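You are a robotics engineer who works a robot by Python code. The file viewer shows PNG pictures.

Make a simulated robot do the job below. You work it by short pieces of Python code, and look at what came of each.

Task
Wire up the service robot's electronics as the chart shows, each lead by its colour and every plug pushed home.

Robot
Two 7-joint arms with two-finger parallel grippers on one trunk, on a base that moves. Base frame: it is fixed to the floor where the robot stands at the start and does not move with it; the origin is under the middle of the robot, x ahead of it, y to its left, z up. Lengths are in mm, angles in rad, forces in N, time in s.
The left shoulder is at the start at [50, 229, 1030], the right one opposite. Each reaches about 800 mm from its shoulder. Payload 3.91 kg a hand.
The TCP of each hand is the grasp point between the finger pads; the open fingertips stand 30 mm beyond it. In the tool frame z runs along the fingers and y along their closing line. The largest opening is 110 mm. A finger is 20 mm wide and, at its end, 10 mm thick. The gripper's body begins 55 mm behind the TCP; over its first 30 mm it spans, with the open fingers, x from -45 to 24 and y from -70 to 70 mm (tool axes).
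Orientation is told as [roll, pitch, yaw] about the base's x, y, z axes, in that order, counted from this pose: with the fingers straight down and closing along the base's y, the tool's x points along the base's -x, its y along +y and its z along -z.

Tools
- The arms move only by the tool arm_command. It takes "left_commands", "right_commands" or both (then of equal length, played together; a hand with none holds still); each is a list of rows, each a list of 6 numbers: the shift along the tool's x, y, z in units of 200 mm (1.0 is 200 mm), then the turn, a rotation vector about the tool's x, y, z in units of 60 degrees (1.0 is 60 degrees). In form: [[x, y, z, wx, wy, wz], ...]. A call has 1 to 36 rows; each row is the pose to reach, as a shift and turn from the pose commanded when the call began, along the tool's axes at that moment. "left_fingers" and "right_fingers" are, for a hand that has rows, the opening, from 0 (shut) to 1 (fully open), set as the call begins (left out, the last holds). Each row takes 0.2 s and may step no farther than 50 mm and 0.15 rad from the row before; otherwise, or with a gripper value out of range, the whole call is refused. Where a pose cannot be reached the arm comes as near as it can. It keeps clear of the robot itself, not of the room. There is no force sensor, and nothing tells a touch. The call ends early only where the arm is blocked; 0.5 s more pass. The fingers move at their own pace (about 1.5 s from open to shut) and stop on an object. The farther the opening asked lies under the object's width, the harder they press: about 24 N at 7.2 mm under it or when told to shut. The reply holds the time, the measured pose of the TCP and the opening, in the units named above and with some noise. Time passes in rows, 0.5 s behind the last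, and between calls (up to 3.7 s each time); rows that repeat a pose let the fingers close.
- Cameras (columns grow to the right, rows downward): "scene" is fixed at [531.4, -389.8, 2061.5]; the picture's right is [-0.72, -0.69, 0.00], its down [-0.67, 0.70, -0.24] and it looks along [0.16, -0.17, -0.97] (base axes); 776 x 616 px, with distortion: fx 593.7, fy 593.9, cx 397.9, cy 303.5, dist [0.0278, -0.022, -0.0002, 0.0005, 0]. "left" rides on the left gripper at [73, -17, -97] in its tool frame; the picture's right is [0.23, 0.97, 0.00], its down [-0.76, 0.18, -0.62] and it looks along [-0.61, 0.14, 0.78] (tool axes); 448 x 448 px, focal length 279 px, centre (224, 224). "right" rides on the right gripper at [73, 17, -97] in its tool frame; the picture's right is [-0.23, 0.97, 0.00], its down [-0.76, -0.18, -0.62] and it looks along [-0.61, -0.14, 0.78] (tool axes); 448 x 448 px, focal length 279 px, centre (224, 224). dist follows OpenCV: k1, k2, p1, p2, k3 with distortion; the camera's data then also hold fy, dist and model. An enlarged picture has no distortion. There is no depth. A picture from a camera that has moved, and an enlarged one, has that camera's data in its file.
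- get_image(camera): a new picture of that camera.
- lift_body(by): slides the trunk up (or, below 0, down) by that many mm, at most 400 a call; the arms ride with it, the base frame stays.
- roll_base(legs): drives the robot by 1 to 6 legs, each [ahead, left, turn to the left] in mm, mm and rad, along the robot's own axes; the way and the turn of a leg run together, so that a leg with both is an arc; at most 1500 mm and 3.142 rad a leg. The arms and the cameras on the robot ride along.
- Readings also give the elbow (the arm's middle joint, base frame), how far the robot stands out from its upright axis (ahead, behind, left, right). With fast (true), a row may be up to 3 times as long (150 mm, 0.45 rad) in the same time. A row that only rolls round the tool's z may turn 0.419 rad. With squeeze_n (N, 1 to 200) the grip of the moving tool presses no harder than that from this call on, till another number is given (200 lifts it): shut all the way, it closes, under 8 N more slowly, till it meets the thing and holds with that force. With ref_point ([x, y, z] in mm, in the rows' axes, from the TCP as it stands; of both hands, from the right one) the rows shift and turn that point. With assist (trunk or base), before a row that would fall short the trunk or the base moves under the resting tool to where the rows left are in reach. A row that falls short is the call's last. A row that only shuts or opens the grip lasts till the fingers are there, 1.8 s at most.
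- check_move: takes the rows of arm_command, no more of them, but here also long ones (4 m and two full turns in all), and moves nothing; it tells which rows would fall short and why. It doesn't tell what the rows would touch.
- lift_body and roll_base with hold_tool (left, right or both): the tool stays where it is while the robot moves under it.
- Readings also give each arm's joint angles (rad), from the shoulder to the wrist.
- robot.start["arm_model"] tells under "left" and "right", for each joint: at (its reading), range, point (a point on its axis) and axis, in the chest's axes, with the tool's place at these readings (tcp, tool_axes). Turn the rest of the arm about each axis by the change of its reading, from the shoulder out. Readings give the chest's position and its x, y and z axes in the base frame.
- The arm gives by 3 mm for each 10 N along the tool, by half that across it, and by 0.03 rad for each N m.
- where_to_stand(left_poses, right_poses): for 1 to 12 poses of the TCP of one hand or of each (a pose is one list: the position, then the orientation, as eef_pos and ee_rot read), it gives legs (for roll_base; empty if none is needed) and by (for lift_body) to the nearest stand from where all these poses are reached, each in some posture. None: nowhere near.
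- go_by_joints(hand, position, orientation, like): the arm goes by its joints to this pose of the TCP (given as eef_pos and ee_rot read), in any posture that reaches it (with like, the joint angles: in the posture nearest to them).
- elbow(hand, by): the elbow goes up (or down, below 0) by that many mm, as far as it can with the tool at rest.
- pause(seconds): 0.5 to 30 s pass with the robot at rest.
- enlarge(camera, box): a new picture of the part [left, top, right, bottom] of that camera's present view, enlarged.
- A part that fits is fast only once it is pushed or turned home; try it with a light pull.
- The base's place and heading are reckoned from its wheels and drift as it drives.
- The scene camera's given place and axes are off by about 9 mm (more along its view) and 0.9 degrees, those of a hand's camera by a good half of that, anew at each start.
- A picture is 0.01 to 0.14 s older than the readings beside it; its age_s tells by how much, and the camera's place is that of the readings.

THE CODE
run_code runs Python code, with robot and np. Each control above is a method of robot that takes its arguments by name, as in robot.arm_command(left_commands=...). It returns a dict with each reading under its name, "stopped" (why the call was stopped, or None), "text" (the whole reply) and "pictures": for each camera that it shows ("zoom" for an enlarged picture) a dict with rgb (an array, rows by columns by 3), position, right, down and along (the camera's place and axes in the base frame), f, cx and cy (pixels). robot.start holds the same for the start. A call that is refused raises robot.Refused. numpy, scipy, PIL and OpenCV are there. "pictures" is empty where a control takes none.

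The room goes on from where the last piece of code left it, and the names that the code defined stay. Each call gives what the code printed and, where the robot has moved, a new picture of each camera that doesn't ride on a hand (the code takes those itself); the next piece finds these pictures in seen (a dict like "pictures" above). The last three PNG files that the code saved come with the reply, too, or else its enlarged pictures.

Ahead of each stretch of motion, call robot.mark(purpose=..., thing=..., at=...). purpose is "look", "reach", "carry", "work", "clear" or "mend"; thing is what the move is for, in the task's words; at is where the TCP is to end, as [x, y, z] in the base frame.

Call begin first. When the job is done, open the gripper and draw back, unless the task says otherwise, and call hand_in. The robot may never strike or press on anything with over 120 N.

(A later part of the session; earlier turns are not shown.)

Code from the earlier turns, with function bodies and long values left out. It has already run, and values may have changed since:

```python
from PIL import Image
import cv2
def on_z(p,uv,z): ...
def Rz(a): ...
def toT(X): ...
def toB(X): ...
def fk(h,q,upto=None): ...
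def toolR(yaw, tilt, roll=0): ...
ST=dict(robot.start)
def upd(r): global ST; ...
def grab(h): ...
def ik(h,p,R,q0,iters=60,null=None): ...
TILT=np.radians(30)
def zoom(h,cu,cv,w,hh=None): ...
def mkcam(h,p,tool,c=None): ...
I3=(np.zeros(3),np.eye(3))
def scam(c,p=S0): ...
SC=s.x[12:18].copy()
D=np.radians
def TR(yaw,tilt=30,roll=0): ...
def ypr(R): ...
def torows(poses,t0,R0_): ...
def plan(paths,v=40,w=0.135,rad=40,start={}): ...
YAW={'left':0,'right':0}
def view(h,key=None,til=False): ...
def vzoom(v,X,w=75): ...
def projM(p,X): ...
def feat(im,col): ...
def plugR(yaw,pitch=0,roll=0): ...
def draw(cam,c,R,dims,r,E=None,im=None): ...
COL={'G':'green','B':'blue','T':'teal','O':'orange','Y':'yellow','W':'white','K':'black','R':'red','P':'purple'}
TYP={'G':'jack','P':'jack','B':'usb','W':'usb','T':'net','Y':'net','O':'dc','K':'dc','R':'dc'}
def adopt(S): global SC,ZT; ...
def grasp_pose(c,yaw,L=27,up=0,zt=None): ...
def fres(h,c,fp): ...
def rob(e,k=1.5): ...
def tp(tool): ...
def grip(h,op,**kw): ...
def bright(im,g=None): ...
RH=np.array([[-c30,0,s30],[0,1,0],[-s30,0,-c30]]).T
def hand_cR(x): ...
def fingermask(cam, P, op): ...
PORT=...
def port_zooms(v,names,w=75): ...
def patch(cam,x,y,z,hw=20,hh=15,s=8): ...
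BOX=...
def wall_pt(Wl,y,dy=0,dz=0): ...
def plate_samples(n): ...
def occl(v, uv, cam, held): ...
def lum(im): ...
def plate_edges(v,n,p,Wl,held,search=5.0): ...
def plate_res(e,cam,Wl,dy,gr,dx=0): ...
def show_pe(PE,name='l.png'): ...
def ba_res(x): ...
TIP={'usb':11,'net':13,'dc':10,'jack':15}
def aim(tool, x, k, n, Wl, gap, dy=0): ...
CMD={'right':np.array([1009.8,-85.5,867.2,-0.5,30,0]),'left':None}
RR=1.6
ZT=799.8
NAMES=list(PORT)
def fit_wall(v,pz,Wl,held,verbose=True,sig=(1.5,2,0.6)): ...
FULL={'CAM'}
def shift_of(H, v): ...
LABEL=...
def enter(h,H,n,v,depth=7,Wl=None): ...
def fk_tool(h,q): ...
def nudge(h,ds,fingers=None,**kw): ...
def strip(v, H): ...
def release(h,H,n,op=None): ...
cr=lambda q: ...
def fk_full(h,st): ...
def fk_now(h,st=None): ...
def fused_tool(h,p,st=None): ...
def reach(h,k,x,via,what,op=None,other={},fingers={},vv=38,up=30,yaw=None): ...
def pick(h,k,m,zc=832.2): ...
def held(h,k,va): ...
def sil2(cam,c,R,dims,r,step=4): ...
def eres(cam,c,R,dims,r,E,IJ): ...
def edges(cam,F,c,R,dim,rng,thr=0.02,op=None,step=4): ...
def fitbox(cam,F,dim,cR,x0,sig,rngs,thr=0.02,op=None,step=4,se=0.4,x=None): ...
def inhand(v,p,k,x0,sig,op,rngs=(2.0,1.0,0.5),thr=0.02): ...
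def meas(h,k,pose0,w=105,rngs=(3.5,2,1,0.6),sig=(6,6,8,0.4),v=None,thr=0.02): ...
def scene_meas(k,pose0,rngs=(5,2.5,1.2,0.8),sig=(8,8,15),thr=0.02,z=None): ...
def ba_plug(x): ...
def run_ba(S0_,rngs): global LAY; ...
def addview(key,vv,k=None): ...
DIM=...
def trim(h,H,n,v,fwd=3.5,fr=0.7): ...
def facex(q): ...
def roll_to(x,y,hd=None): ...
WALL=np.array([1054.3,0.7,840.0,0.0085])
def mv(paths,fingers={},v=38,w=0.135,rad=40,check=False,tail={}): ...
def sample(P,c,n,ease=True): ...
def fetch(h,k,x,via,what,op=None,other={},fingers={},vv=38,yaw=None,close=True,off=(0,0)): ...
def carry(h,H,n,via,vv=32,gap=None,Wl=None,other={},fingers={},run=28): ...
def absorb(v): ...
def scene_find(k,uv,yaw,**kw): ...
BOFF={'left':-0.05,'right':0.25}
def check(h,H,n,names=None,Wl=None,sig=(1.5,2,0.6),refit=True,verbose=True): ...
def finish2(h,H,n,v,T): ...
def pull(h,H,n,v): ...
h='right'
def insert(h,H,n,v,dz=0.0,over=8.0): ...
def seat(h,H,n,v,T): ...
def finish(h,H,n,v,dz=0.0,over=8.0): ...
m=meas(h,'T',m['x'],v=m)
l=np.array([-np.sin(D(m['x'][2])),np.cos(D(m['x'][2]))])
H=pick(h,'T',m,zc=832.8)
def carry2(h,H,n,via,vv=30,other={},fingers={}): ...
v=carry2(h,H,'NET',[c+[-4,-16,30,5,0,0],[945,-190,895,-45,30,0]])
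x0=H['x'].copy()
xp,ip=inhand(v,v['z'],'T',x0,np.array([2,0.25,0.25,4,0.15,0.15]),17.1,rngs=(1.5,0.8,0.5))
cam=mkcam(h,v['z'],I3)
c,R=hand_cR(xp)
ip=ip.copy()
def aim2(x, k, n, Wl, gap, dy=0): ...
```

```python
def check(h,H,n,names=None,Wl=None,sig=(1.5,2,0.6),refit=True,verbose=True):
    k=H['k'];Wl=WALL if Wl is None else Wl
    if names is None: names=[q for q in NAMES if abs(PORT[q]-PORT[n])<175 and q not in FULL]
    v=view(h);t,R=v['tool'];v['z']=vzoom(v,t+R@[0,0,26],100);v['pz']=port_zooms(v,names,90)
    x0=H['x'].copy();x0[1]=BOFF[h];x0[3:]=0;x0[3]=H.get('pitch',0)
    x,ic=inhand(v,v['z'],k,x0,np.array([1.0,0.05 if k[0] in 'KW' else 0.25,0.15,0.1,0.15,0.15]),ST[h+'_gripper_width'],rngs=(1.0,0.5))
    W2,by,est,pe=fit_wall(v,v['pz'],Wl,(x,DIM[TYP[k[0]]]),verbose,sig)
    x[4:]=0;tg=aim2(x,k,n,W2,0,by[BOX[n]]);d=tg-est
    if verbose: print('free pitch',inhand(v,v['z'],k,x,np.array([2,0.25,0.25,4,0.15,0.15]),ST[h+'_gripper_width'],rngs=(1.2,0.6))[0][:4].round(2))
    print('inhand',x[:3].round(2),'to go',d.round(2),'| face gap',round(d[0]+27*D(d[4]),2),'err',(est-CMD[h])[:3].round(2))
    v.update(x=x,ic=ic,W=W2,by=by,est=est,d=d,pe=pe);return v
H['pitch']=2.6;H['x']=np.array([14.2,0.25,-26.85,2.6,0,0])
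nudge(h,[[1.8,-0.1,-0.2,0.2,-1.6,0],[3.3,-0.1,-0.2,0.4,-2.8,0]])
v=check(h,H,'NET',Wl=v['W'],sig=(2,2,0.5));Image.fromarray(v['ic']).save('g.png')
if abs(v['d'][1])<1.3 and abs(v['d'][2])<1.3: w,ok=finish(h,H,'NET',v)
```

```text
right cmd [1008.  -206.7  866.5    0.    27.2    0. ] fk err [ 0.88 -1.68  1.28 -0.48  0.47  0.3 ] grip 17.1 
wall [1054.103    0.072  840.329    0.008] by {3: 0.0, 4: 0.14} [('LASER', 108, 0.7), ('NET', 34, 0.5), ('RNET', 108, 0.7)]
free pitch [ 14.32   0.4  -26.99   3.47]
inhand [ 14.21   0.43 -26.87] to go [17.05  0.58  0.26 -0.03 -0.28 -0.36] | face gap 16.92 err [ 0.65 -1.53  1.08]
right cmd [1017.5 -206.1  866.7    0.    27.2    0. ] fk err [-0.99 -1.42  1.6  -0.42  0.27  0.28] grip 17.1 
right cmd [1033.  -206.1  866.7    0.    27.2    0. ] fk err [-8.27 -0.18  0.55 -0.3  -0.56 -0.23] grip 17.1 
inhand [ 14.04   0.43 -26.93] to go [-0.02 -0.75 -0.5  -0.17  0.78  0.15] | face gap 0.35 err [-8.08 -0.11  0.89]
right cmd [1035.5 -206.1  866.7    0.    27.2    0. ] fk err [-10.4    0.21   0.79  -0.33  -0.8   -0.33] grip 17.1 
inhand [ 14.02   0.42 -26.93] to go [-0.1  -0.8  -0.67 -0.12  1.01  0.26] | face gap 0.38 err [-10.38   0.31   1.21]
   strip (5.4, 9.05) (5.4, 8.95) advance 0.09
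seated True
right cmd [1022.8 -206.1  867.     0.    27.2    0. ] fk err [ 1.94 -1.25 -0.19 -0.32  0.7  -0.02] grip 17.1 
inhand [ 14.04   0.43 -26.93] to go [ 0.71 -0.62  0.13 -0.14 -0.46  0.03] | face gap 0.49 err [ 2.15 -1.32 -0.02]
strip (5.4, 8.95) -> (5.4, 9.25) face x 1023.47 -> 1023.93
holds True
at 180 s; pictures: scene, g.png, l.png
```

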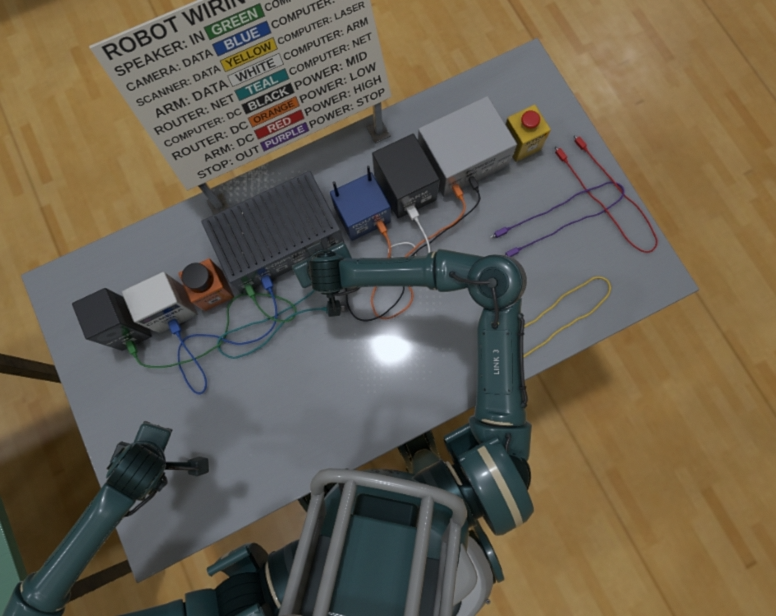

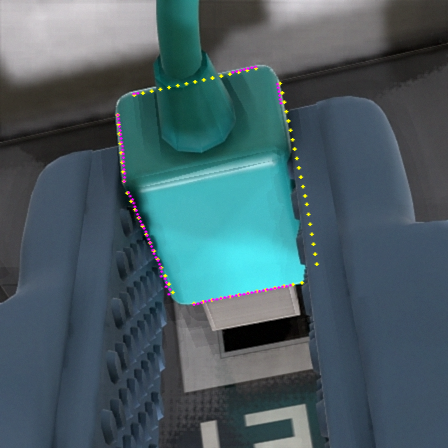

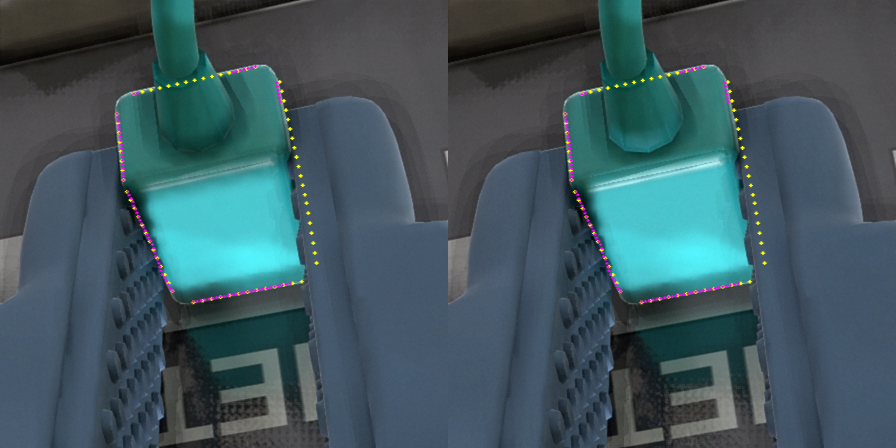

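```python
z=zoom('scene',310,310,150);Image.fromarray(bright(z['rgb'])).save('x1.png')
Image.fromarray(bright(grab('right')['rgb'])).save('l.png')
```

```text
at 180 s; pictures: x1.png, l.png
```

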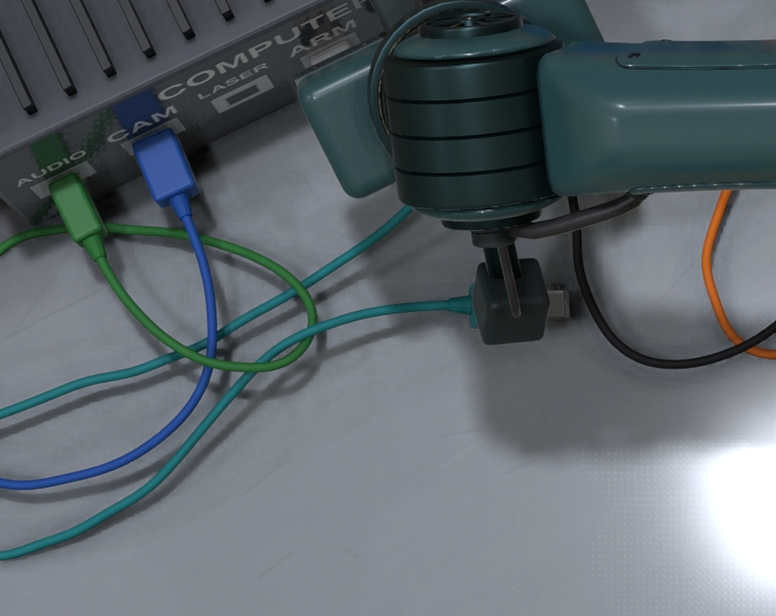

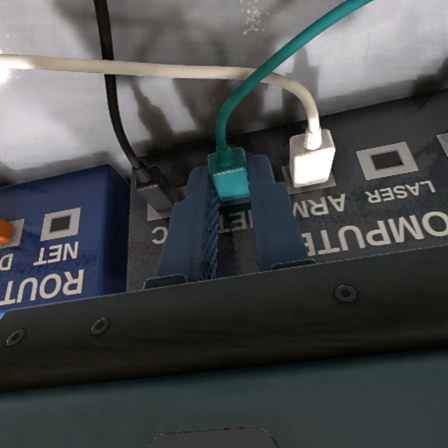

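```python
cz=scam(SC,z);a=toT(on_z(cz,(472,305),806));b=toT(on_z(cz,(571,303),806));yw=np.degrees(np.arctan2(*(b-a)[[1,0]]));print(a,b,np.linalg.norm(b-a),yw)
xT=np.r_[(a+(b-a)/np.linalg.norm(b-a)*13.8)[:2],yw]
release(h,H,'NET',27);c=CMD[h]
m=reach(h,'T',xT,[c+[-28,0,56,0,0,0]],'teal lead, second plug',op=30,up=28)
```

```text
[ 938.747 -172.172  806.   ] [ 920.703 -209.081  806.   ] 41.084000432368555 -116.05390036670448
right grip 27.0 at [1023.311 -206.565  867.      -0.34    27.502    0.203] t 180.1
right rows 19 cmd [ 938.7 -172.4  860.  -116.1   30.     0. ] err [ 0.68 -0.16 -0.75 -0.33 -0.34  0.36] grip 30.1 q [ 1.88  0.09 -2.1   1.23 -1.16  1.75 -0.12]
T pose [ 930.788 -184.492 -115.531   -0.274] tool err [ 0.435  0.172 -0.274]
at 184 s; pictures: scene, l.png
```

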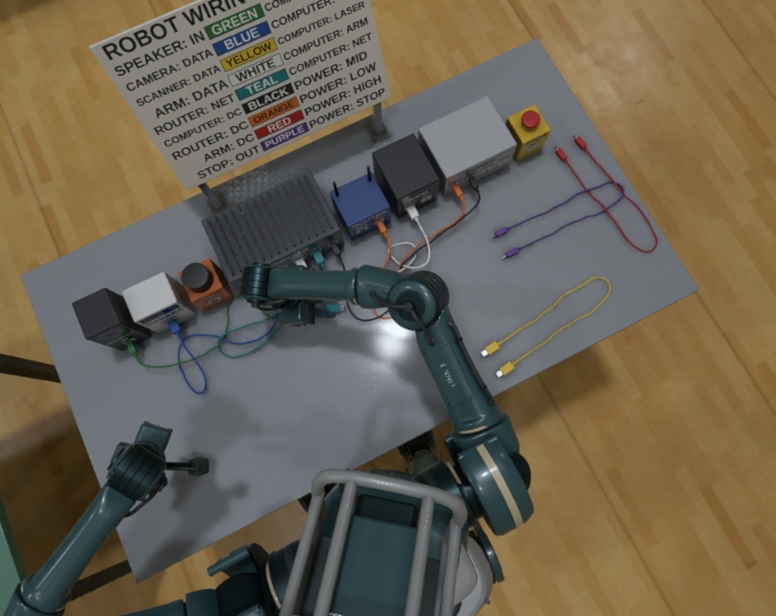

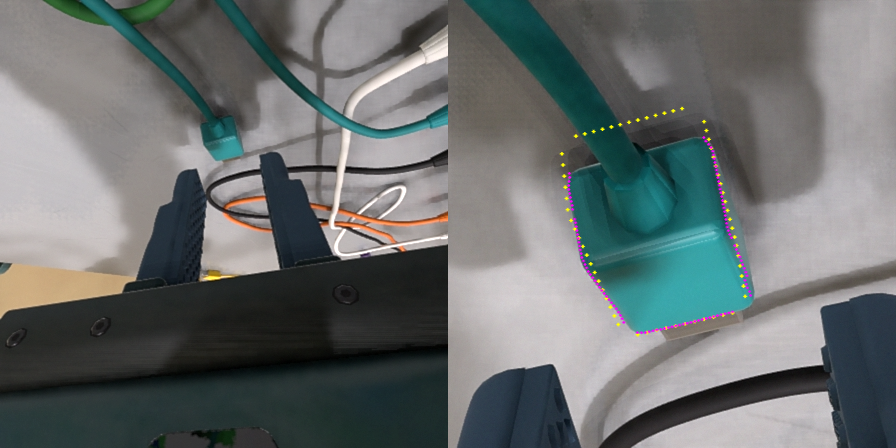

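```python
def meas_tilt(m,k,pitch0=-8):
    h=m['h'];dim=DIM[TYP[k[0]]];cam=mkcam(h,m['z'],m['tool'])
    def low(p):
        s,c_=np.sin(D(p)),np.cos(D(p))
        return max((dim[0]/2-RR)*abs(s)+(dim[2]/2-RR)*c_+RR,-(dim[0]/2+TIP[TYP[k[0]]]-1.5)*s+{'net':4,'usb':2.3,'dc':2.7,'jack':1.8}[TYP[k[0]]]*c_)
    cR=lambda x:(toB([x[0],x[1],ZT+low(x[3])+x[5]]),plugR(x[2],x[3],x[4]))
    x,E=fitbox(cam,feat(m['z']['rgb'],COL[k[0]]),dim,cR,[*m['x'][:3],pitch0,0,0],[6,6,8,15,4,0.4],(3.5,2,1,0.6))
    print('tilted pose',x,'centre z',ZT+low(x[3])+x[5]);return x,cR(x),draw(cam,*cR(x),dim,RR,E,bright(m['z']['rgb']))
xt,(cw,Rw),im=meas_tilt(m,'T');Image.fromarray(im).save('l.png')
```

```text
tilted pose [ 932.776 -183.09  -114.81   -15.698   -0.595   -0.415] centre z 810.4251172125339
at 184 s; pictures: l.png
```

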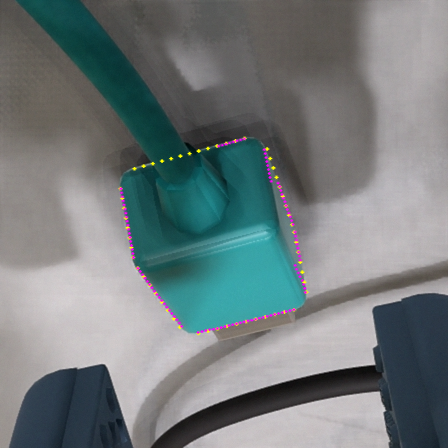

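```python
Rw=plugR(xt[2],xt[3],0);Rt=Rw@RH.T;tg=np.r_[toT(cw-Rw@[13.8,0,-25.5]),ypr(Rt)];d=tg-m['est'];d[5]=0;print(tg,d)
nudge(h,[d*np.array([.4,.4,.15,.4,.4,.4]),d*np.array([.8,.8,.42,.8,.8,.8]),d*np.array([1,1,.72,1,1,1]),d*np.array([1,1,.92,1,1,1]),d])
va=view(h);t,R=va['tool'];va['z']=vzoom(va,t+R@[0,0,26],100)
loc=(R@RH).T@(cw-t);print('expected in hand',loc)
xa,ia=inhand(va,va['z'],'T',[*loc,0,0,0],np.array([1.5,2,0.6,5,5,3]),30,rngs=(3,1.5,0.6));print(xa)
Image.fromarray(ia).save('l.png')
```

```text
[ 935.456 -177.294  838.708 -114.81    14.302    0.   ] [ -3.639  -5.114 -21.041   1.598 -15.324   0.   ]
right cmd [ 935.  -177.5  839.  -114.5   14.7    0. ] fk err [ 1.3   0.12 -0.89 -0.26 -0.1   0.58] grip 30.1 
expected in hand [ 14.097  -0.616 -25.154]
[ 15.419  -0.536 -25.697  -0.387  -0.455  -2.619]
at 186 s; pictures: scene, l.png
```

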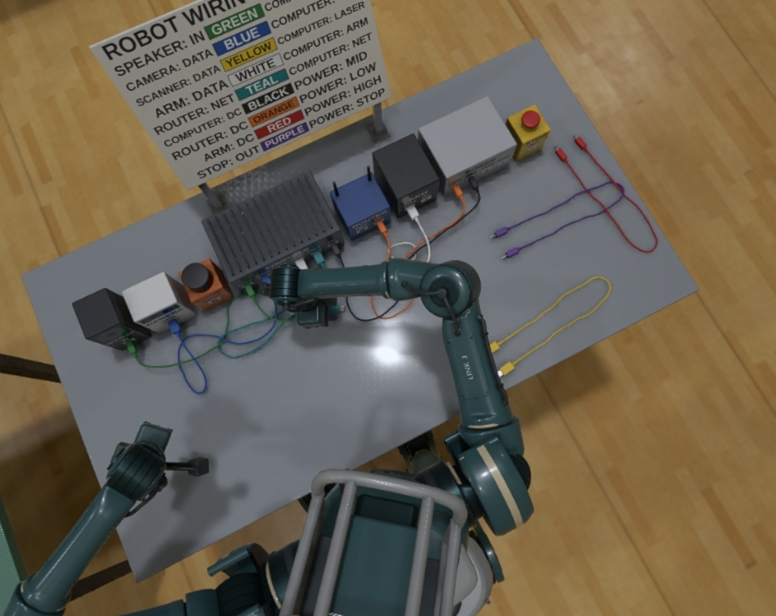

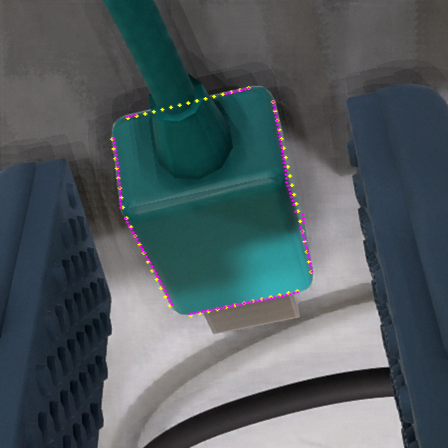

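```python
grip(h,0)
vb=view(h);t,R=vb['tool'];vb['z']=vzoom(vb,t+R@[0,0,26],100)
xb,ib=inhand(vb,vb['z'],'T',[14.5,0.25,-25.3,0,0,0],np.array([3,0.3,0.2,4,0.3,0.3]),ST[h+'_gripper_width'],rngs=(2.5,1,0.5));print(xb)
Image.fromarray(ib).save('g.png')
H=dict(x=xb.copy(),va=va,vb=vb,k='T')
if abs(xb[3])<2.5 and abs(xb[0]-14.3)<2.5 and abs(ST[h+'_gripper_width']-17)<0.7:
    H['x'][3:]=0;c=CMD[h]
    v=carry2(h,H,'RNET',[c+[0,-10,45,10,5,0],[940,-280,900,-40,28,0]],vv=28)
```

```text
right grip 17.1 at [ 935.062 -177.182  838.1   -114.721   14.611    0.554] t 186.4
[ 14.443   0.332 -25.313  -1.028   0.088  -0.005]
right rows 22 cmd [1004.  -316.8  865.3   -0.4   30.     0. ] err [-0.65 -0.41  1.67 -0.48  0.41  0.  ] grip 17.1 q [ 2.    0.85 -2.13  1.84 -1.85  1.   -2.03]
wall [1054.18     0.231  840.015    0.008] by {4: 0.16, 5: -0.14} [('RNET', 32, 0.6), ('ADC', 84, 0.6)]
free pitch [ 14.68   0.27 -25.42  -0.56]
inhand [ 14.57   0.27 -25.38] to go [20.06  0.32 -1.45  0.42 -0.4   0.03] | face gap 19.87 err [-0.69 -0.67  1.53]
at 191 s; pictures: scene, g.png, l.png
```

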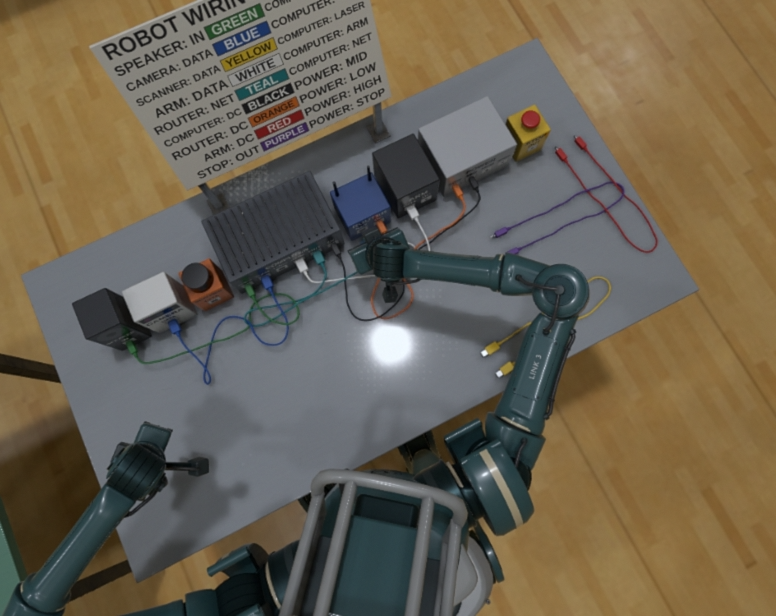

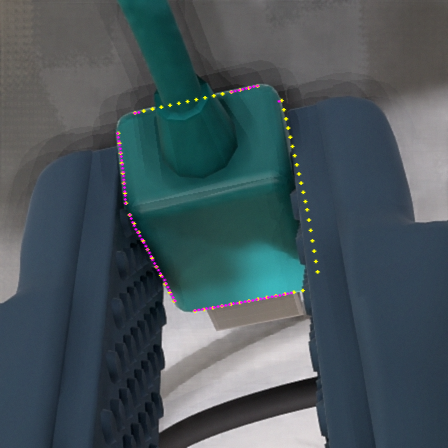

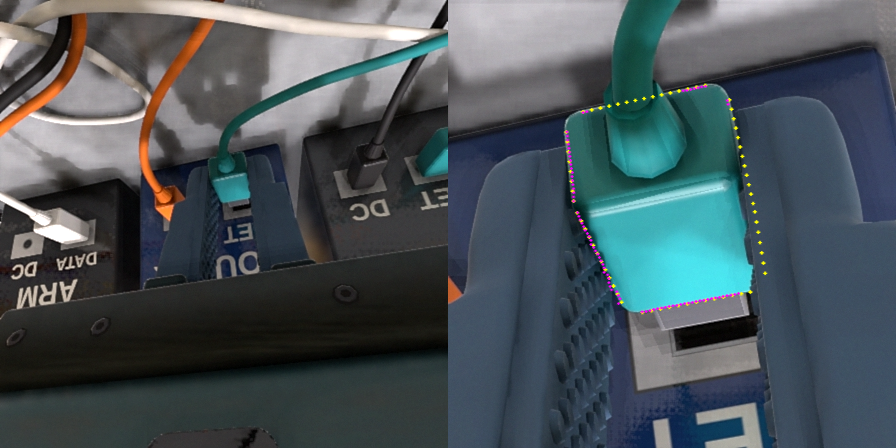

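```python
w,ok=finish(h,H,'RNET',v,dz=0.1)
z=zoom('scene',250,325,240);Image.fromarray(bright(z['rgb'])).save('x1.png')
```

```text
right cmd [1016.6 -316.5  864.    -0.1   30.     0. ] fk err [-1.86 -0.99  1.13 -0.31  0.33 -0.03] grip 17.1 
right cmd [1032.1 -316.5  864.    -0.1   30.     0. ] fk err [-7.7   1.3   2.16 -0.29 -0.4  -0.09] grip 17.1 
inhand [ 14.51   0.31 -25.41] to go [-0.95 -1.78 -0.53 -0.05  0.44  0.09] | face gap -0.75 err [-7.69  0.92  1.97]
right cmd [1034.6 -316.5  864.    -0.1   30.     0. ] fk err [-10.21   1.67   1.79  -0.26  -0.8   -0.13] grip 17.1 
inhand [ 14.54   0.31 -25.39] to go [-0.95 -2.3  -0.34 -0.06  0.79  0.19] | face gap -0.58 err [-10.2    1.44   1.77]
   strip (5.45, 8.8) (5.55, 8.85) advance -0.19
seated True
right cmd [1022.  -316.5  864.5   -0.1   30.     0. ] fk err [ 2.1   0.41  0.92 -0.2   0.58 -0.07] grip 17.1 
inhand [ 14.54   0.3  -25.36] to go [-0.7  -1.16  0.04 -0.16 -0.52  0.02] | face gap -0.94 err [2.1  0.3  0.78]
strip (5.55, 8.85) -> (5.6, 9.15) face x 1024.04 -> 1024.39
holds True
at 195 s; pictures: scene, l.png, x1.png
```

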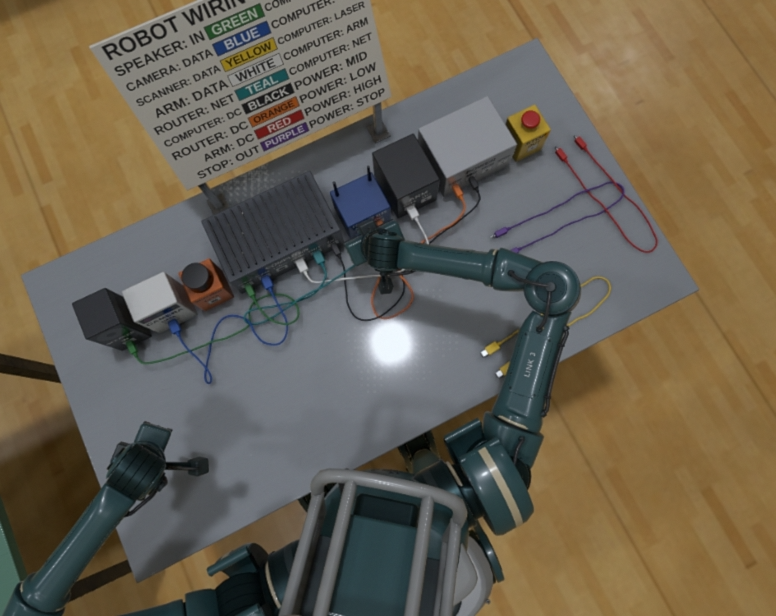

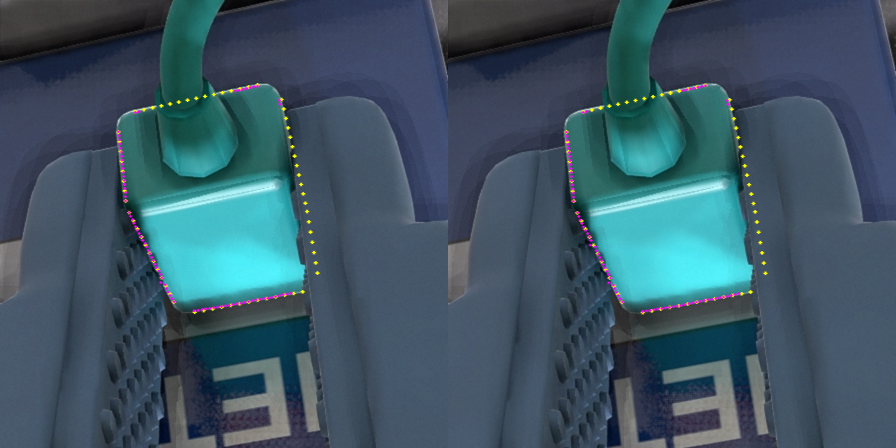

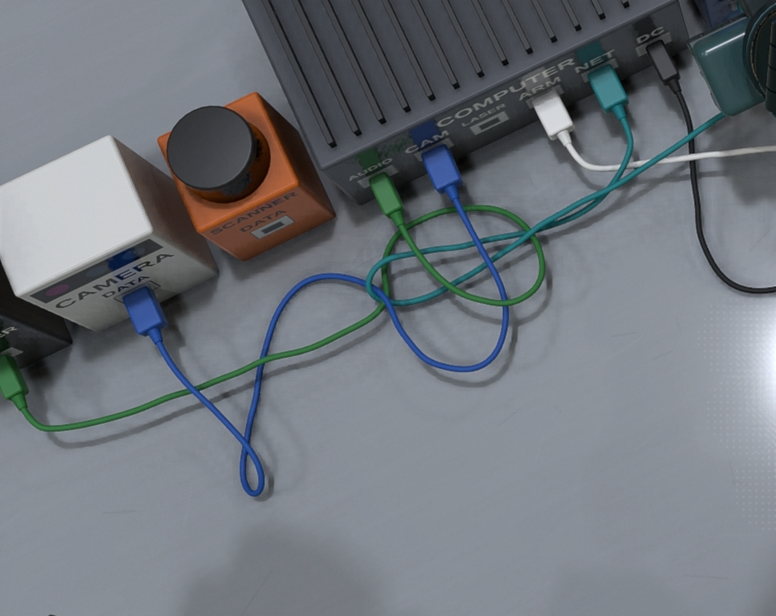

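```python
def simseq2(h,stand,seq,q0):
    q=np.array(q0,float);C=np.array([stand[0],stand[1],1030]);A=Rz(D(stand[2]) if len(stand)>2 else 0).T
    t,R,_,_=fk(h,q);cu=np.r_[A.T@t+C,YAW[h] if len(seq[0])==5 else 0];first=True
    for name,x,y,z,yaw in seq:
        tgt=np.array([x,y,z,yaw],float);worst=0
        for s in np.linspace(0,1,16)[1:]:
            w_=cu+(tgt-cu)*s;q,ep,er,el=ik(h,A@(w_[:3]-C),A@toolR(D(w_[3]),TILT),q,20);worst=max(worst,ep+er*200)
        cu=tgt;print(f'{name:6s} worst {worst:5.1f}',np.round(q,2),'elbow',np.round(A.T@el+C))
    return q
def pk(n,x,y,yaw): return (n,x-13.6*np.cos(D(yaw)),y-13.6*np.sin(D(yaw)),832,yaw)
def pt(n): return (n,1028,PORT[n],866,0)
print('yellow');q=simseq2('left',(360,-425),[pk('Y1',702,-448,96),pt('LASER'),pk('Y2',648,-453,97),pt('SCAN')],ST['left_joint angles'])
for st in((455,-605),(455,-650),(455,-620,-15)):
    print('purple',st);simseq2('left',st,[pk('P1',918,-592,90),pt('STOP'),pk('P2',865,-590,90),pt('OUT')],q)
    print('red');simseq2('right',st,[pk('R1',1020,-803,5),pt('ADC'),pk('R2',1023,-858,5),pt('HIGH')],ST['right_joint angles'])
```

```text
yellow
Y1     worst   0.0 [ 1.94 -0.24 -2.03  1.51 -1.08  1.61  0.07] elbow [ 690. -287. 1129.]
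LASER  worst   0.0 [ 1.88  0.64 -2.15  1.19 -1.46  0.85 -2.58] elbow [ 659.  -24. 1099.]
Y2     worst   0.0 [ 1.97 -0.27 -1.99  1.65 -1.03  1.56  0.24] elbow [ 684. -296. 1138.]
SCAN   worst  45.2 [ 1.75  0.89 -1.94  1.12 -1.65  0.87 -2.72] elbow [ 617.   34. 1061.]
purple (455, -605)
P1     worst   0.0 [ 1.7  -0.11 -1.87  1.2  -1.49  1.83 -0.31] elbow [ 809. -428. 1063.]
STOP   worst   0.0 [ 1.77  0.01 -1.86  1.27 -1.81  1.21 -1.79] elbow [ 810. -394. 1086.]
P2     worst   0.0 [ 1.72 -0.05 -1.84  1.44 -1.45  1.83 -0.12] elbow [ 811. -412. 1069.]
OUT    worst   0.0 [ 1.72 -0.25 -1.82  0.95 -1.79  1.24 -1.86] elbow [ 798. -473. 1069.]
red
R1     worst   0.0 [ 1.9   0.75 -2.12  1.81 -1.9   0.92 -2.02] elbow [  734. -1033.  1098.]
ADC    worst   0.0 [ 1.76 -0.26 -1.9   0.95 -1.7   1.2  -1.85] elbow [ 795. -735. 1080.]
R2     worst   0.0 [ 1.92  0.88 -2.14  1.79 -1.86  0.88 -2.18] elbow [  706. -1062.  1092.]
HIGH   worst   0.0 [ 1.87  0.21 -1.97  1.48 -1.77  1.11 -1.78] elbow [ 801. -880. 1112.]
purple (455, -650)
P1     worst   0.0 [ 1.72  0.04 -1.88  1.36 -1.5   1.81 -0.3 ] elbow [ 813. -429. 1071.]
STOP   worst   0.0 [ 1.79  0.14 -1.87  1.41 -1.83  1.2  -1.78] elbow [ 809. -395. 1091.]
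P2     worst   0.0 [ 1.74  0.09 -1.86  1.59 -1.46  1.81 -0.11] elbow [ 812. -413. 1075.]
OUT    worst   0.0 [ 1.74 -0.09 -1.83  1.16 -1.81  1.23 -1.81] elbow [ 808. -469. 1078.]
red
R1     worst   0.0 [ 1.88  0.63 -2.09  1.79 -1.91  0.96 -1.92] elbow [  756. -1047.  1101.]
ADC    worst  29.4 [ 1.47 -0.35 -1.36  0.8  -2.3   1.43 -1.97] elbow [ 788. -754. 1005.]
R2     worst   0.0 [ 1.27  0.83 -1.29  1.8  -2.15  1.33 -2.27] elbow [  720. -1095.   970.]
HIGH   worst   0.0 [ 1.41  0.11 -1.35  1.36 -2.26  1.54 -1.96] elbow [ 812. -894.  985.]
purple (455, -620, -15)
P1     worst   0.0 [ 1.75  0.31 -1.91  1.57 -1.45  1.81 -0.1 ] elbow [ 870. -415. 1076.]
STOP   worst   0.0 [ 1.84  0.42 -1.92  1.63 -1.88  1.27 -1.59] elbow [ 863. -378. 1100.]
P2     worst   0.0 [ 1.75  0.33 -1.88  1.77 -1.41  1.81  0.08] elbow [ 870. -409. 1077.]
OUT    worst   0.0 [ 1.78  0.19 -1.87  1.39 -1.85  1.3  -1.61] elbow [ 865. -452. 1089.]
red
R1     worst   0.0 [ 1.81  0.32 -2.02  1.51 -1.76  0.88 -2.17] elbow [  706. -1009.  1093.]
ADC    worst  76.9 [ 1.6  -0.38 -1.62  0.98 -1.98  1.15 -1.97] elbow [ 749. -798. 1036.]
R2     worst  61.5 [ 1.56  0.5  -1.66  1.51 -1.93  1.07 -2.38] elbow [  681. -1055.  1026.]
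HIGH   worst   0.0 [ 1.61 -0.17 -1.63  1.1  -1.96  1.26 -2.06] elbow [ 754. -864. 1042.]
at 195 s; pictures: none, as the robot has not moved
```

```python
release(h,H,'RNET',27);c=CMD[h]
mv({h:[c+[-28,0,58,0,0,0],[890,-480,990,-10,28,0]]},fingers={h:24.6},v=42)
robot.mark(purpose='reach',thing='yellow lead, first plug',at=list(map(float,toB([703,-462,832]))))
roll_to(370,-410)
xy1,i1=scene_find('Y',(491,349),96);xy2,i2=scene_find('Y',(507,369),97)
Image.fromarray(bright(np.hstack([i1,i2]))).save('x1.png')
print(ST['stands out'])
```

```text
right grip 27.0 at [1021.861 -316.366  864.4     -0.36    30.539    0.049] t 195.3
right rows 8 cmd [ 890. -480.  990.  -10.   28.    0.] err [-3.09  0.77  1.03  0.    0.32  0.21] grip 25.2 q [ 2.42  1.44 -2.03  2.03 -1.65  1.5  -2.39]
leg [ -87.467 -328.37     0.   ] base [ 370.129 -401.326] -0.326 None
Y scene [ 701.986 -447.718   95.792]
Y scene [ 650.451 -454.37    97.75 ]
[456.0, 295.0, 561.0, 598.0]
at 201 s; pictures: scene, x1.png
```

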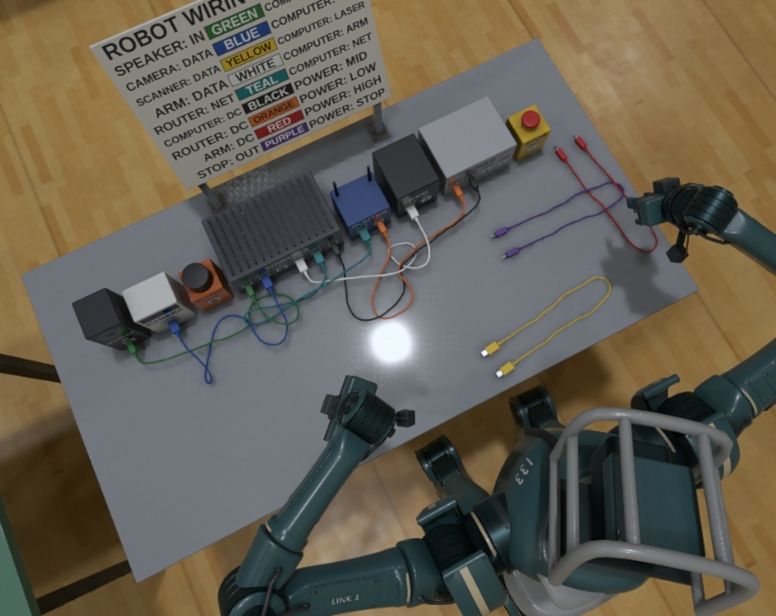

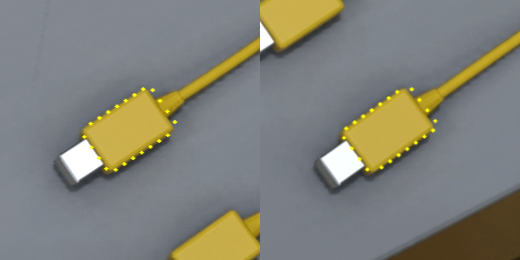

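```python
h='left'
for hh in CMD: CMD[hh][:2]+=(tp(fk_now(hh))-CMD[hh])[:2]*0.7
m=reach(h,'Y',xy1,[[725,-380,935,85,27,0]],'yellow lead, first plug',op=31,up=28)
if m: 
    m2=meas(h,'Y',xy2+np.r_[m['x'][:2]-xy1[:2],0],v=dict(m));print('drift',m['x'][:3]-xy1,m2['x'][:3]-xy2)
```

```text
left rows 12 cmd [ 703.4 -461.2  860.    95.8   30.     0. ] err [-2.43  0.47  3.17 -0.22 -0.4   0.42] grip 30.9 q [ 2.06 -0.33 -2.03  1.45 -0.94  1.6   0.02]
Y pose [ 701.602 -442.766   95.833    0.14 ] tool err [-2.638 -0.079  2.686]
Y pose [ 650.298 -450.071   96.915    0.448] tool err [-2.638 -0.079  2.686]
drift [-0.385  4.952  0.041] [-0.152  4.299 -0.835]
at 203 s; pictures: scene, l.png
```

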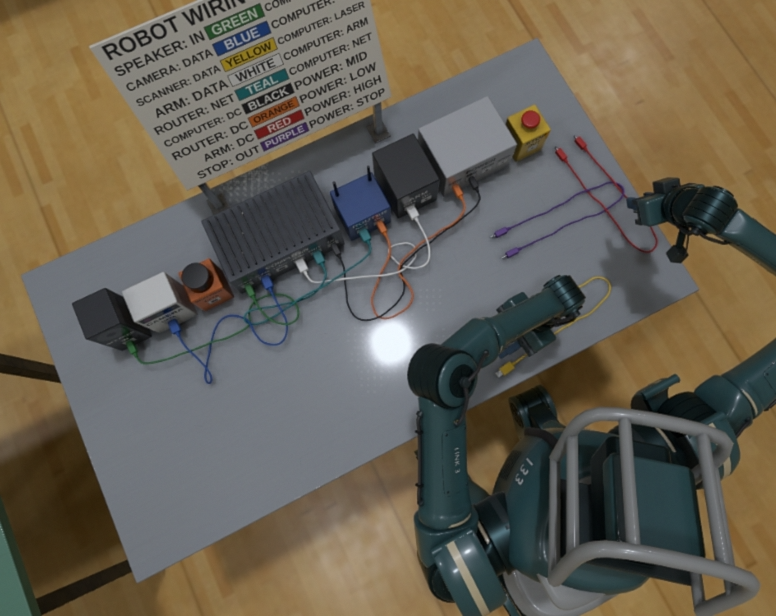

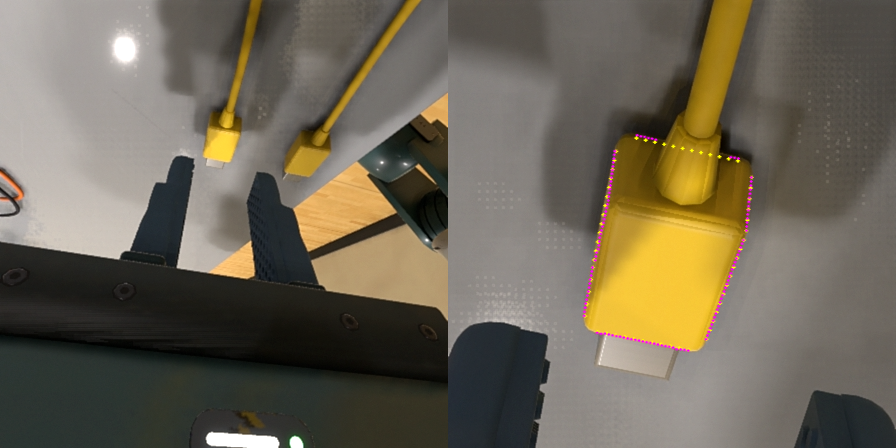

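```python
def drift(dx,dy):
    global WALL
    SC[:3]+=toB([dx,dy,0]);WALL=WALL+[dx-WALL[3]*dy,dy,0,0]
drift(-0.3,4.6);WALL[3]=0.0075
CMD[h][:3]+=[-1.2,0,1.7]
H=pick(h,'Y',m,zc=832.5);print(H['ok'])
if H['ok']:
    c=CMD[h]
    v=carry2(h,H,'LASER',[c+[14,12,55,-10,0,0],[880,-210,915,25,30,0]],vv=34)
```

```text
left cmd [ 704.4 -456.2  832.5   96.1   30.     0. ] fk err [-1.79 -0.12  2.97 -0.53 -0.43  0.41] grip 30.9 
left grip 16.7 at [ 701.865 -455.101  833.9     95.522   29.623    0.398] t 205.5
c0 -27.97 inhand [ 13.2    -0.181 -27.944   0.02   -0.016   0.003]
True
left rows 21 cmd [1006.1 -121.7  867.9   -0.4   30.     0. ] err [ 0.62 -1.85 -0.48 -0.28 -0.08 -0.62] grip 16.8 q [ 1.9   0.7  -2.1   1.37 -1.59  0.89 -2.44]
wall [1052.238    3.372  840.296    0.003] by {2: 0.14, 3: -0.0} [('SCAN', 108, 0.6), ('LASER', 30, 0.7)]
free pitch [ 12.75   0.   -27.79   1.39]
inhand [ 13.01   0.03 -27.85] to go [18.47 -0.43  0.81  0.58  0.03  0.57] | face gap 18.49 err [ 0.57 -1.99 -0.59]
at 210 s; pictures: scene, g.png, l.png
```

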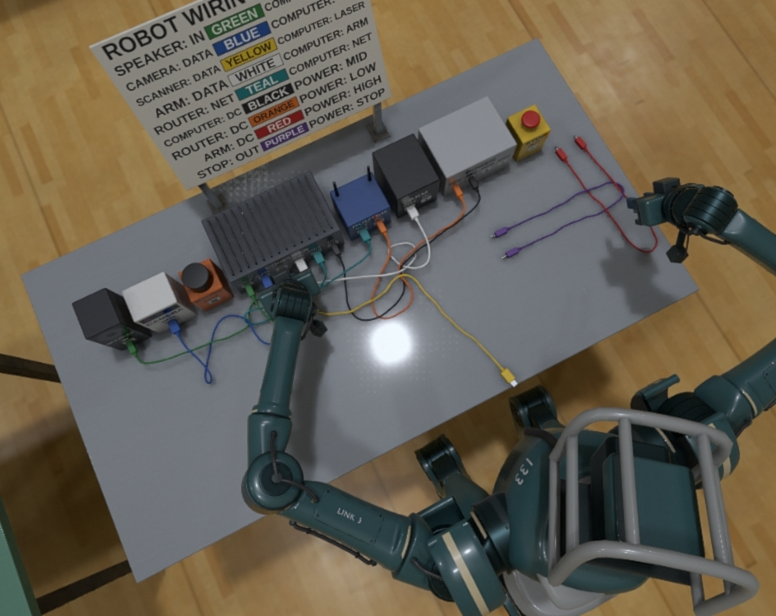

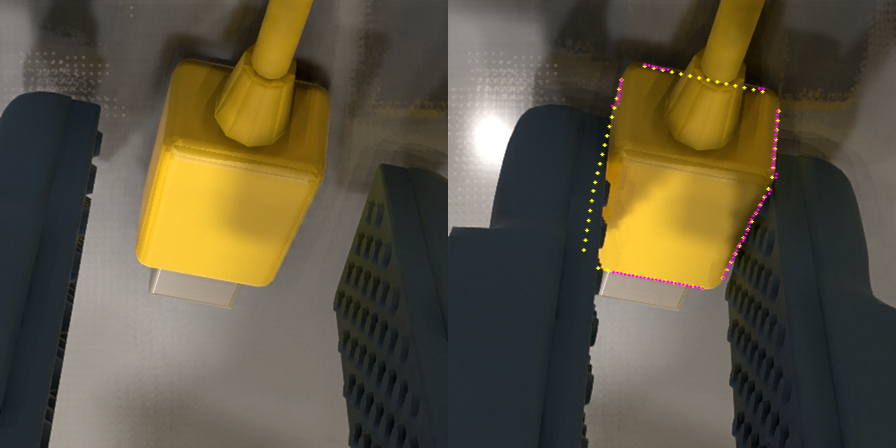

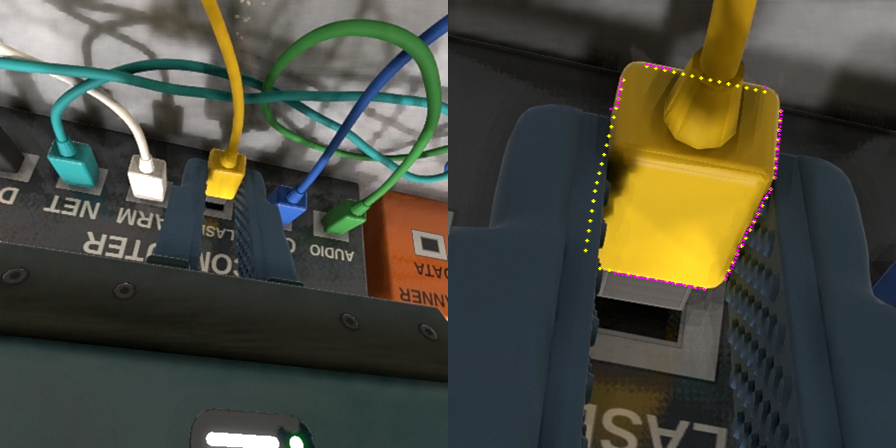

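```python
w,ok=finish(h,H,'LASER',v,dz=-0.1)
z=zoom('scene',505,372,129);Image.fromarray(bright(z['rgb'])).save('x1.png')
```

```text
left cmd [1017.1 -122.1  868.6   -0.    30.     0. ] fk err [-0.77 -1.76 -1.19 -0.1  -0.35 -0.48] grip 16.8 
left cmd [1032.6 -122.1  868.6   -0.    30.     0. ] fk err [-6.52 -1.29 -0.06 -0.02 -1.28 -0.3 ] grip 16.8 
inhand [ 12.94   0.   -27.83] to go [-0.93 -0.53 -0.19 -0.1   1.3   0.25] | face gap -0.32 err [-6.43 -1.43 -0.32]
left cmd [1035.1 -122.1  868.6   -0.    30.     0. ] fk err [-10.15  -1.07  -0.11  -0.09  -1.69  -0.17] grip 16.8 
inhand [ 12.91  -0.   -27.83] to go [ 0.   -0.82  0.03 -0.08  1.65  0.15] | face gap 0.78 err [-9.83 -1.13 -0.54]
   strip (6.05, 9.35) (6.05, 9.3) advance -1.07
seated True
left cmd [1022.5 -122.1  867.8   -0.    30.     0. ] fk err [ 1.73 -1.16 -0.23 -0.05  0.05 -0.09] grip 16.7 
inhand [ 12.97   0.01 -27.82] to go [ 1.04 -0.62  0.64 -0.07 -0.15  0.12] | face gap 0.97 err [ 1.71 -1.35 -0.36]
strip (6.05, 9.3) -> (6.05, 9.7) face x 1024.46 -> 1024.22
holds True
at 213 s; pictures: scene, l.png, x1.png
```

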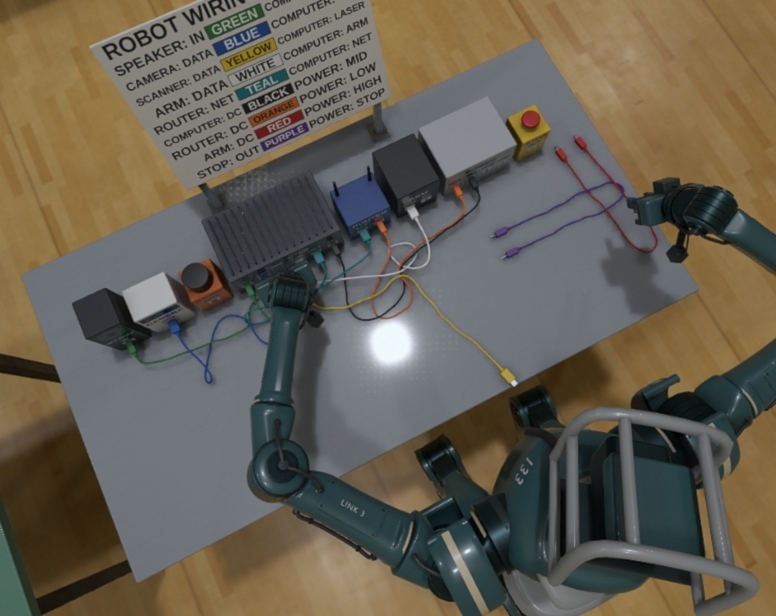

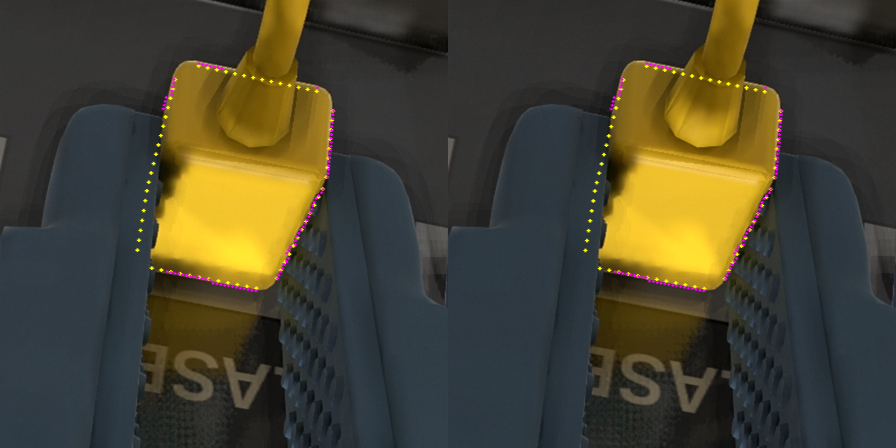

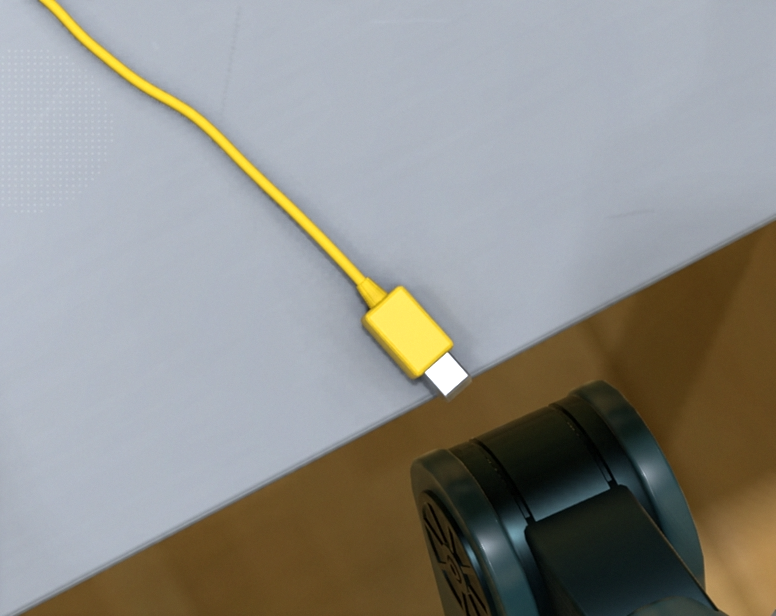

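```python
xy2,i2=scene_find('Y',(508.5,375.5),197);Image.fromarray(bright(i2)).save('x1.png')
release(h,H,'LASER',27);c=CMD[h]
m=reach(h,'Y',xy2,[c+[-28,0,58,0,0,0],[860,-230,935,70,30,0],[700,-400,915,165,30,0]],'yellow lead, second plug',op=31,up=28,vv=42)
```

```text
Y scene [ 635.546 -442.191  193.213]
left grip 26.9 at [1022.729 -123.237  866.6     -0.302   29.622   -0.149] t 214.2
left hand would fall short: row 26, 27, 28, 29 (row 26: joint 7 at its end (1 is at the shoulder); short by 6.0 mm and 1.553 rad; another posture of the arm reaches the last pose; with assist the robot looks for a place from which the rows are in reach)
at 214 s; pictures: scene, x1.png
```

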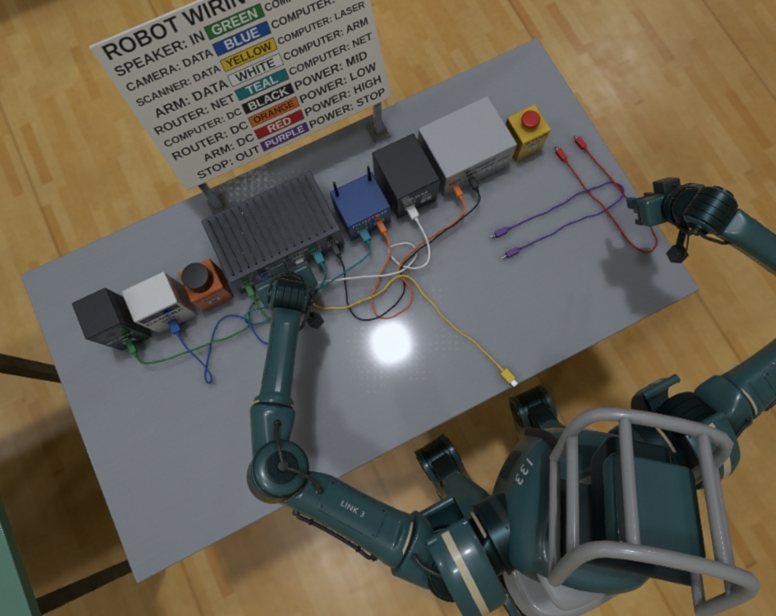

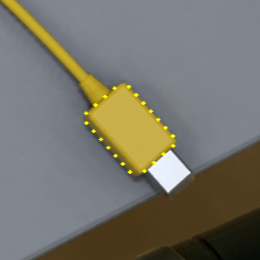

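```python
def unwrap_rows(rows):
    prev=np.zeros(3);out=[]
    for r in rows:
        w=np.array(r[3:])*D(60);n=np.linalg.norm(w)
        if n>1e-6:
            alt=w*(1-2*np.pi/n)
            if np.linalg.norm(alt-prev)<np.linalg.norm(w-prev): w=alt
        prev=w;out.append(list(r[:3])+[float(a) for a in w/D(60)])
    return out
def mv(paths,fingers={},v=38,w=0.135,rad=40,check=False,tail={}):
    a=plan(paths,v,w,rad,{h:CMD[h] for h in paths});nt=max([len(t) for t in tail.values()]+[0])
    for h in paths:
        c0=CMD[h];key=h+'_commands'
        a[key]+=torows(tail[h],toB(c0[:3]),TR(*c0[3:])) if h in tail else [a[key][-1]]*nt
        a[key]=unwrap_rows(a[key])
    if check: return robot.check_move(**a)['text']
    for h,f in fingers.items(): a[h+'_fingers']=float(f/110)
    r=upd(robot.arm_command(**a))
    for h,W in paths.items():
        e=tail[h][-1] if h in tail else W[-1];CMD[h]=np.r_[e,np.zeros(6-len(e))].astype(float);YAW[h]=CMD[h][3];er=tp(fk_now(h))-CMD[h];er[3]=(er[3]+180)%360-180
        print(h,'rows',len(a[h+'_commands']),'cmd',CMD[h].round(1),'err',er.round(2),'grip',ST[h+'_gripper_width'],'q',np.round(ST[h+'_joint angles'],2))
    if r['stopped']: print('STOPPED',r['stopped'],r['text'])
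    return r
m=reach(h,'Y',xy2,[c+[-28,0,58,0,0,0],[860,-230,935,70,30,0],[700,-400,915,165,30,0]],'yellow lead, second plug',op=31,up=28,vv=42)
```

```text
left rows 29 cmd [ 648.8 -439.1  860.   193.2   30.     0. ] err [-1.3  -0.97  2.01 -0.34  0.67  0.35] grip 31.0 q [ 2.15  0.04 -2.18  1.82 -0.39  1.02  1.27]
Y pose [ 636.463 -444.556  193.251    0.429] tool err [-1.526 -0.752  1.537]
at 220 s; pictures: scene, l.png
```

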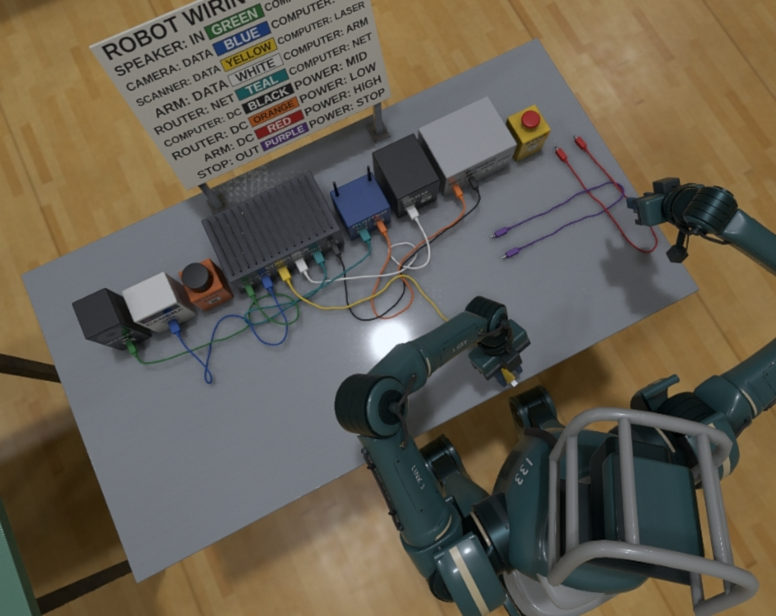

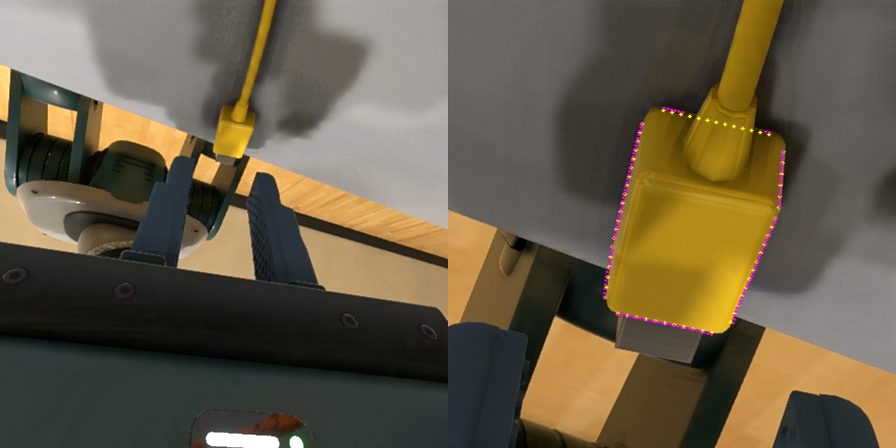

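```python
H=pick(h,'Y',m,zc=831.7);print(H['ok'])
WALL=np.array([1053.0,3.6,840.1,0.0055])
if H['ok']:
    c=CMD[h]
    v=carry2(h,H,'SCAN',[c+[18,14,62,-15,0,0],[790,-270,925,75,30,0],[920,-40,920,4,30,0]],vv=40)
```

```text
left cmd [ 651.2 -440.7  831.7  193.6   30.     0. ] fk err [ 0.12 -0.74  1.67 -0.15  0.6   0.42] grip 31.0 
left grip 17.1 at [ 649.911 -440.301  832.9   -166.614   30.252    0.   ] t 222.2
c0 -26.44 inhand [ 13.994  -0.129 -26.357   0.027   0.305  -0.024]
True
left rows 34 cmd [1005.4   31.2  866.4   -0.3   30.     0. ] err [ 1.5  -3.5  -2.93 -0.07 -0.21 -0.17] grip 17.1 q [ 1.84  0.9  -2.06  1.14 -1.41  0.88 -2.93]
wall [1050.946    3.262  840.01     0.005] by {2: -0.02} [('SCAN', 34, 0.4)]
free pitch [ 13.61  -0.07 -26.42   0.52]
inhand [ 13.58  -0.07 -26.36] to go [16.88  2.62  2.94  0.07  0.2   0.2 ] | face gap 16.97 err [ 1.48 -3.03 -3.01]
at 229 s; pictures: scene, g.png, l.png
```

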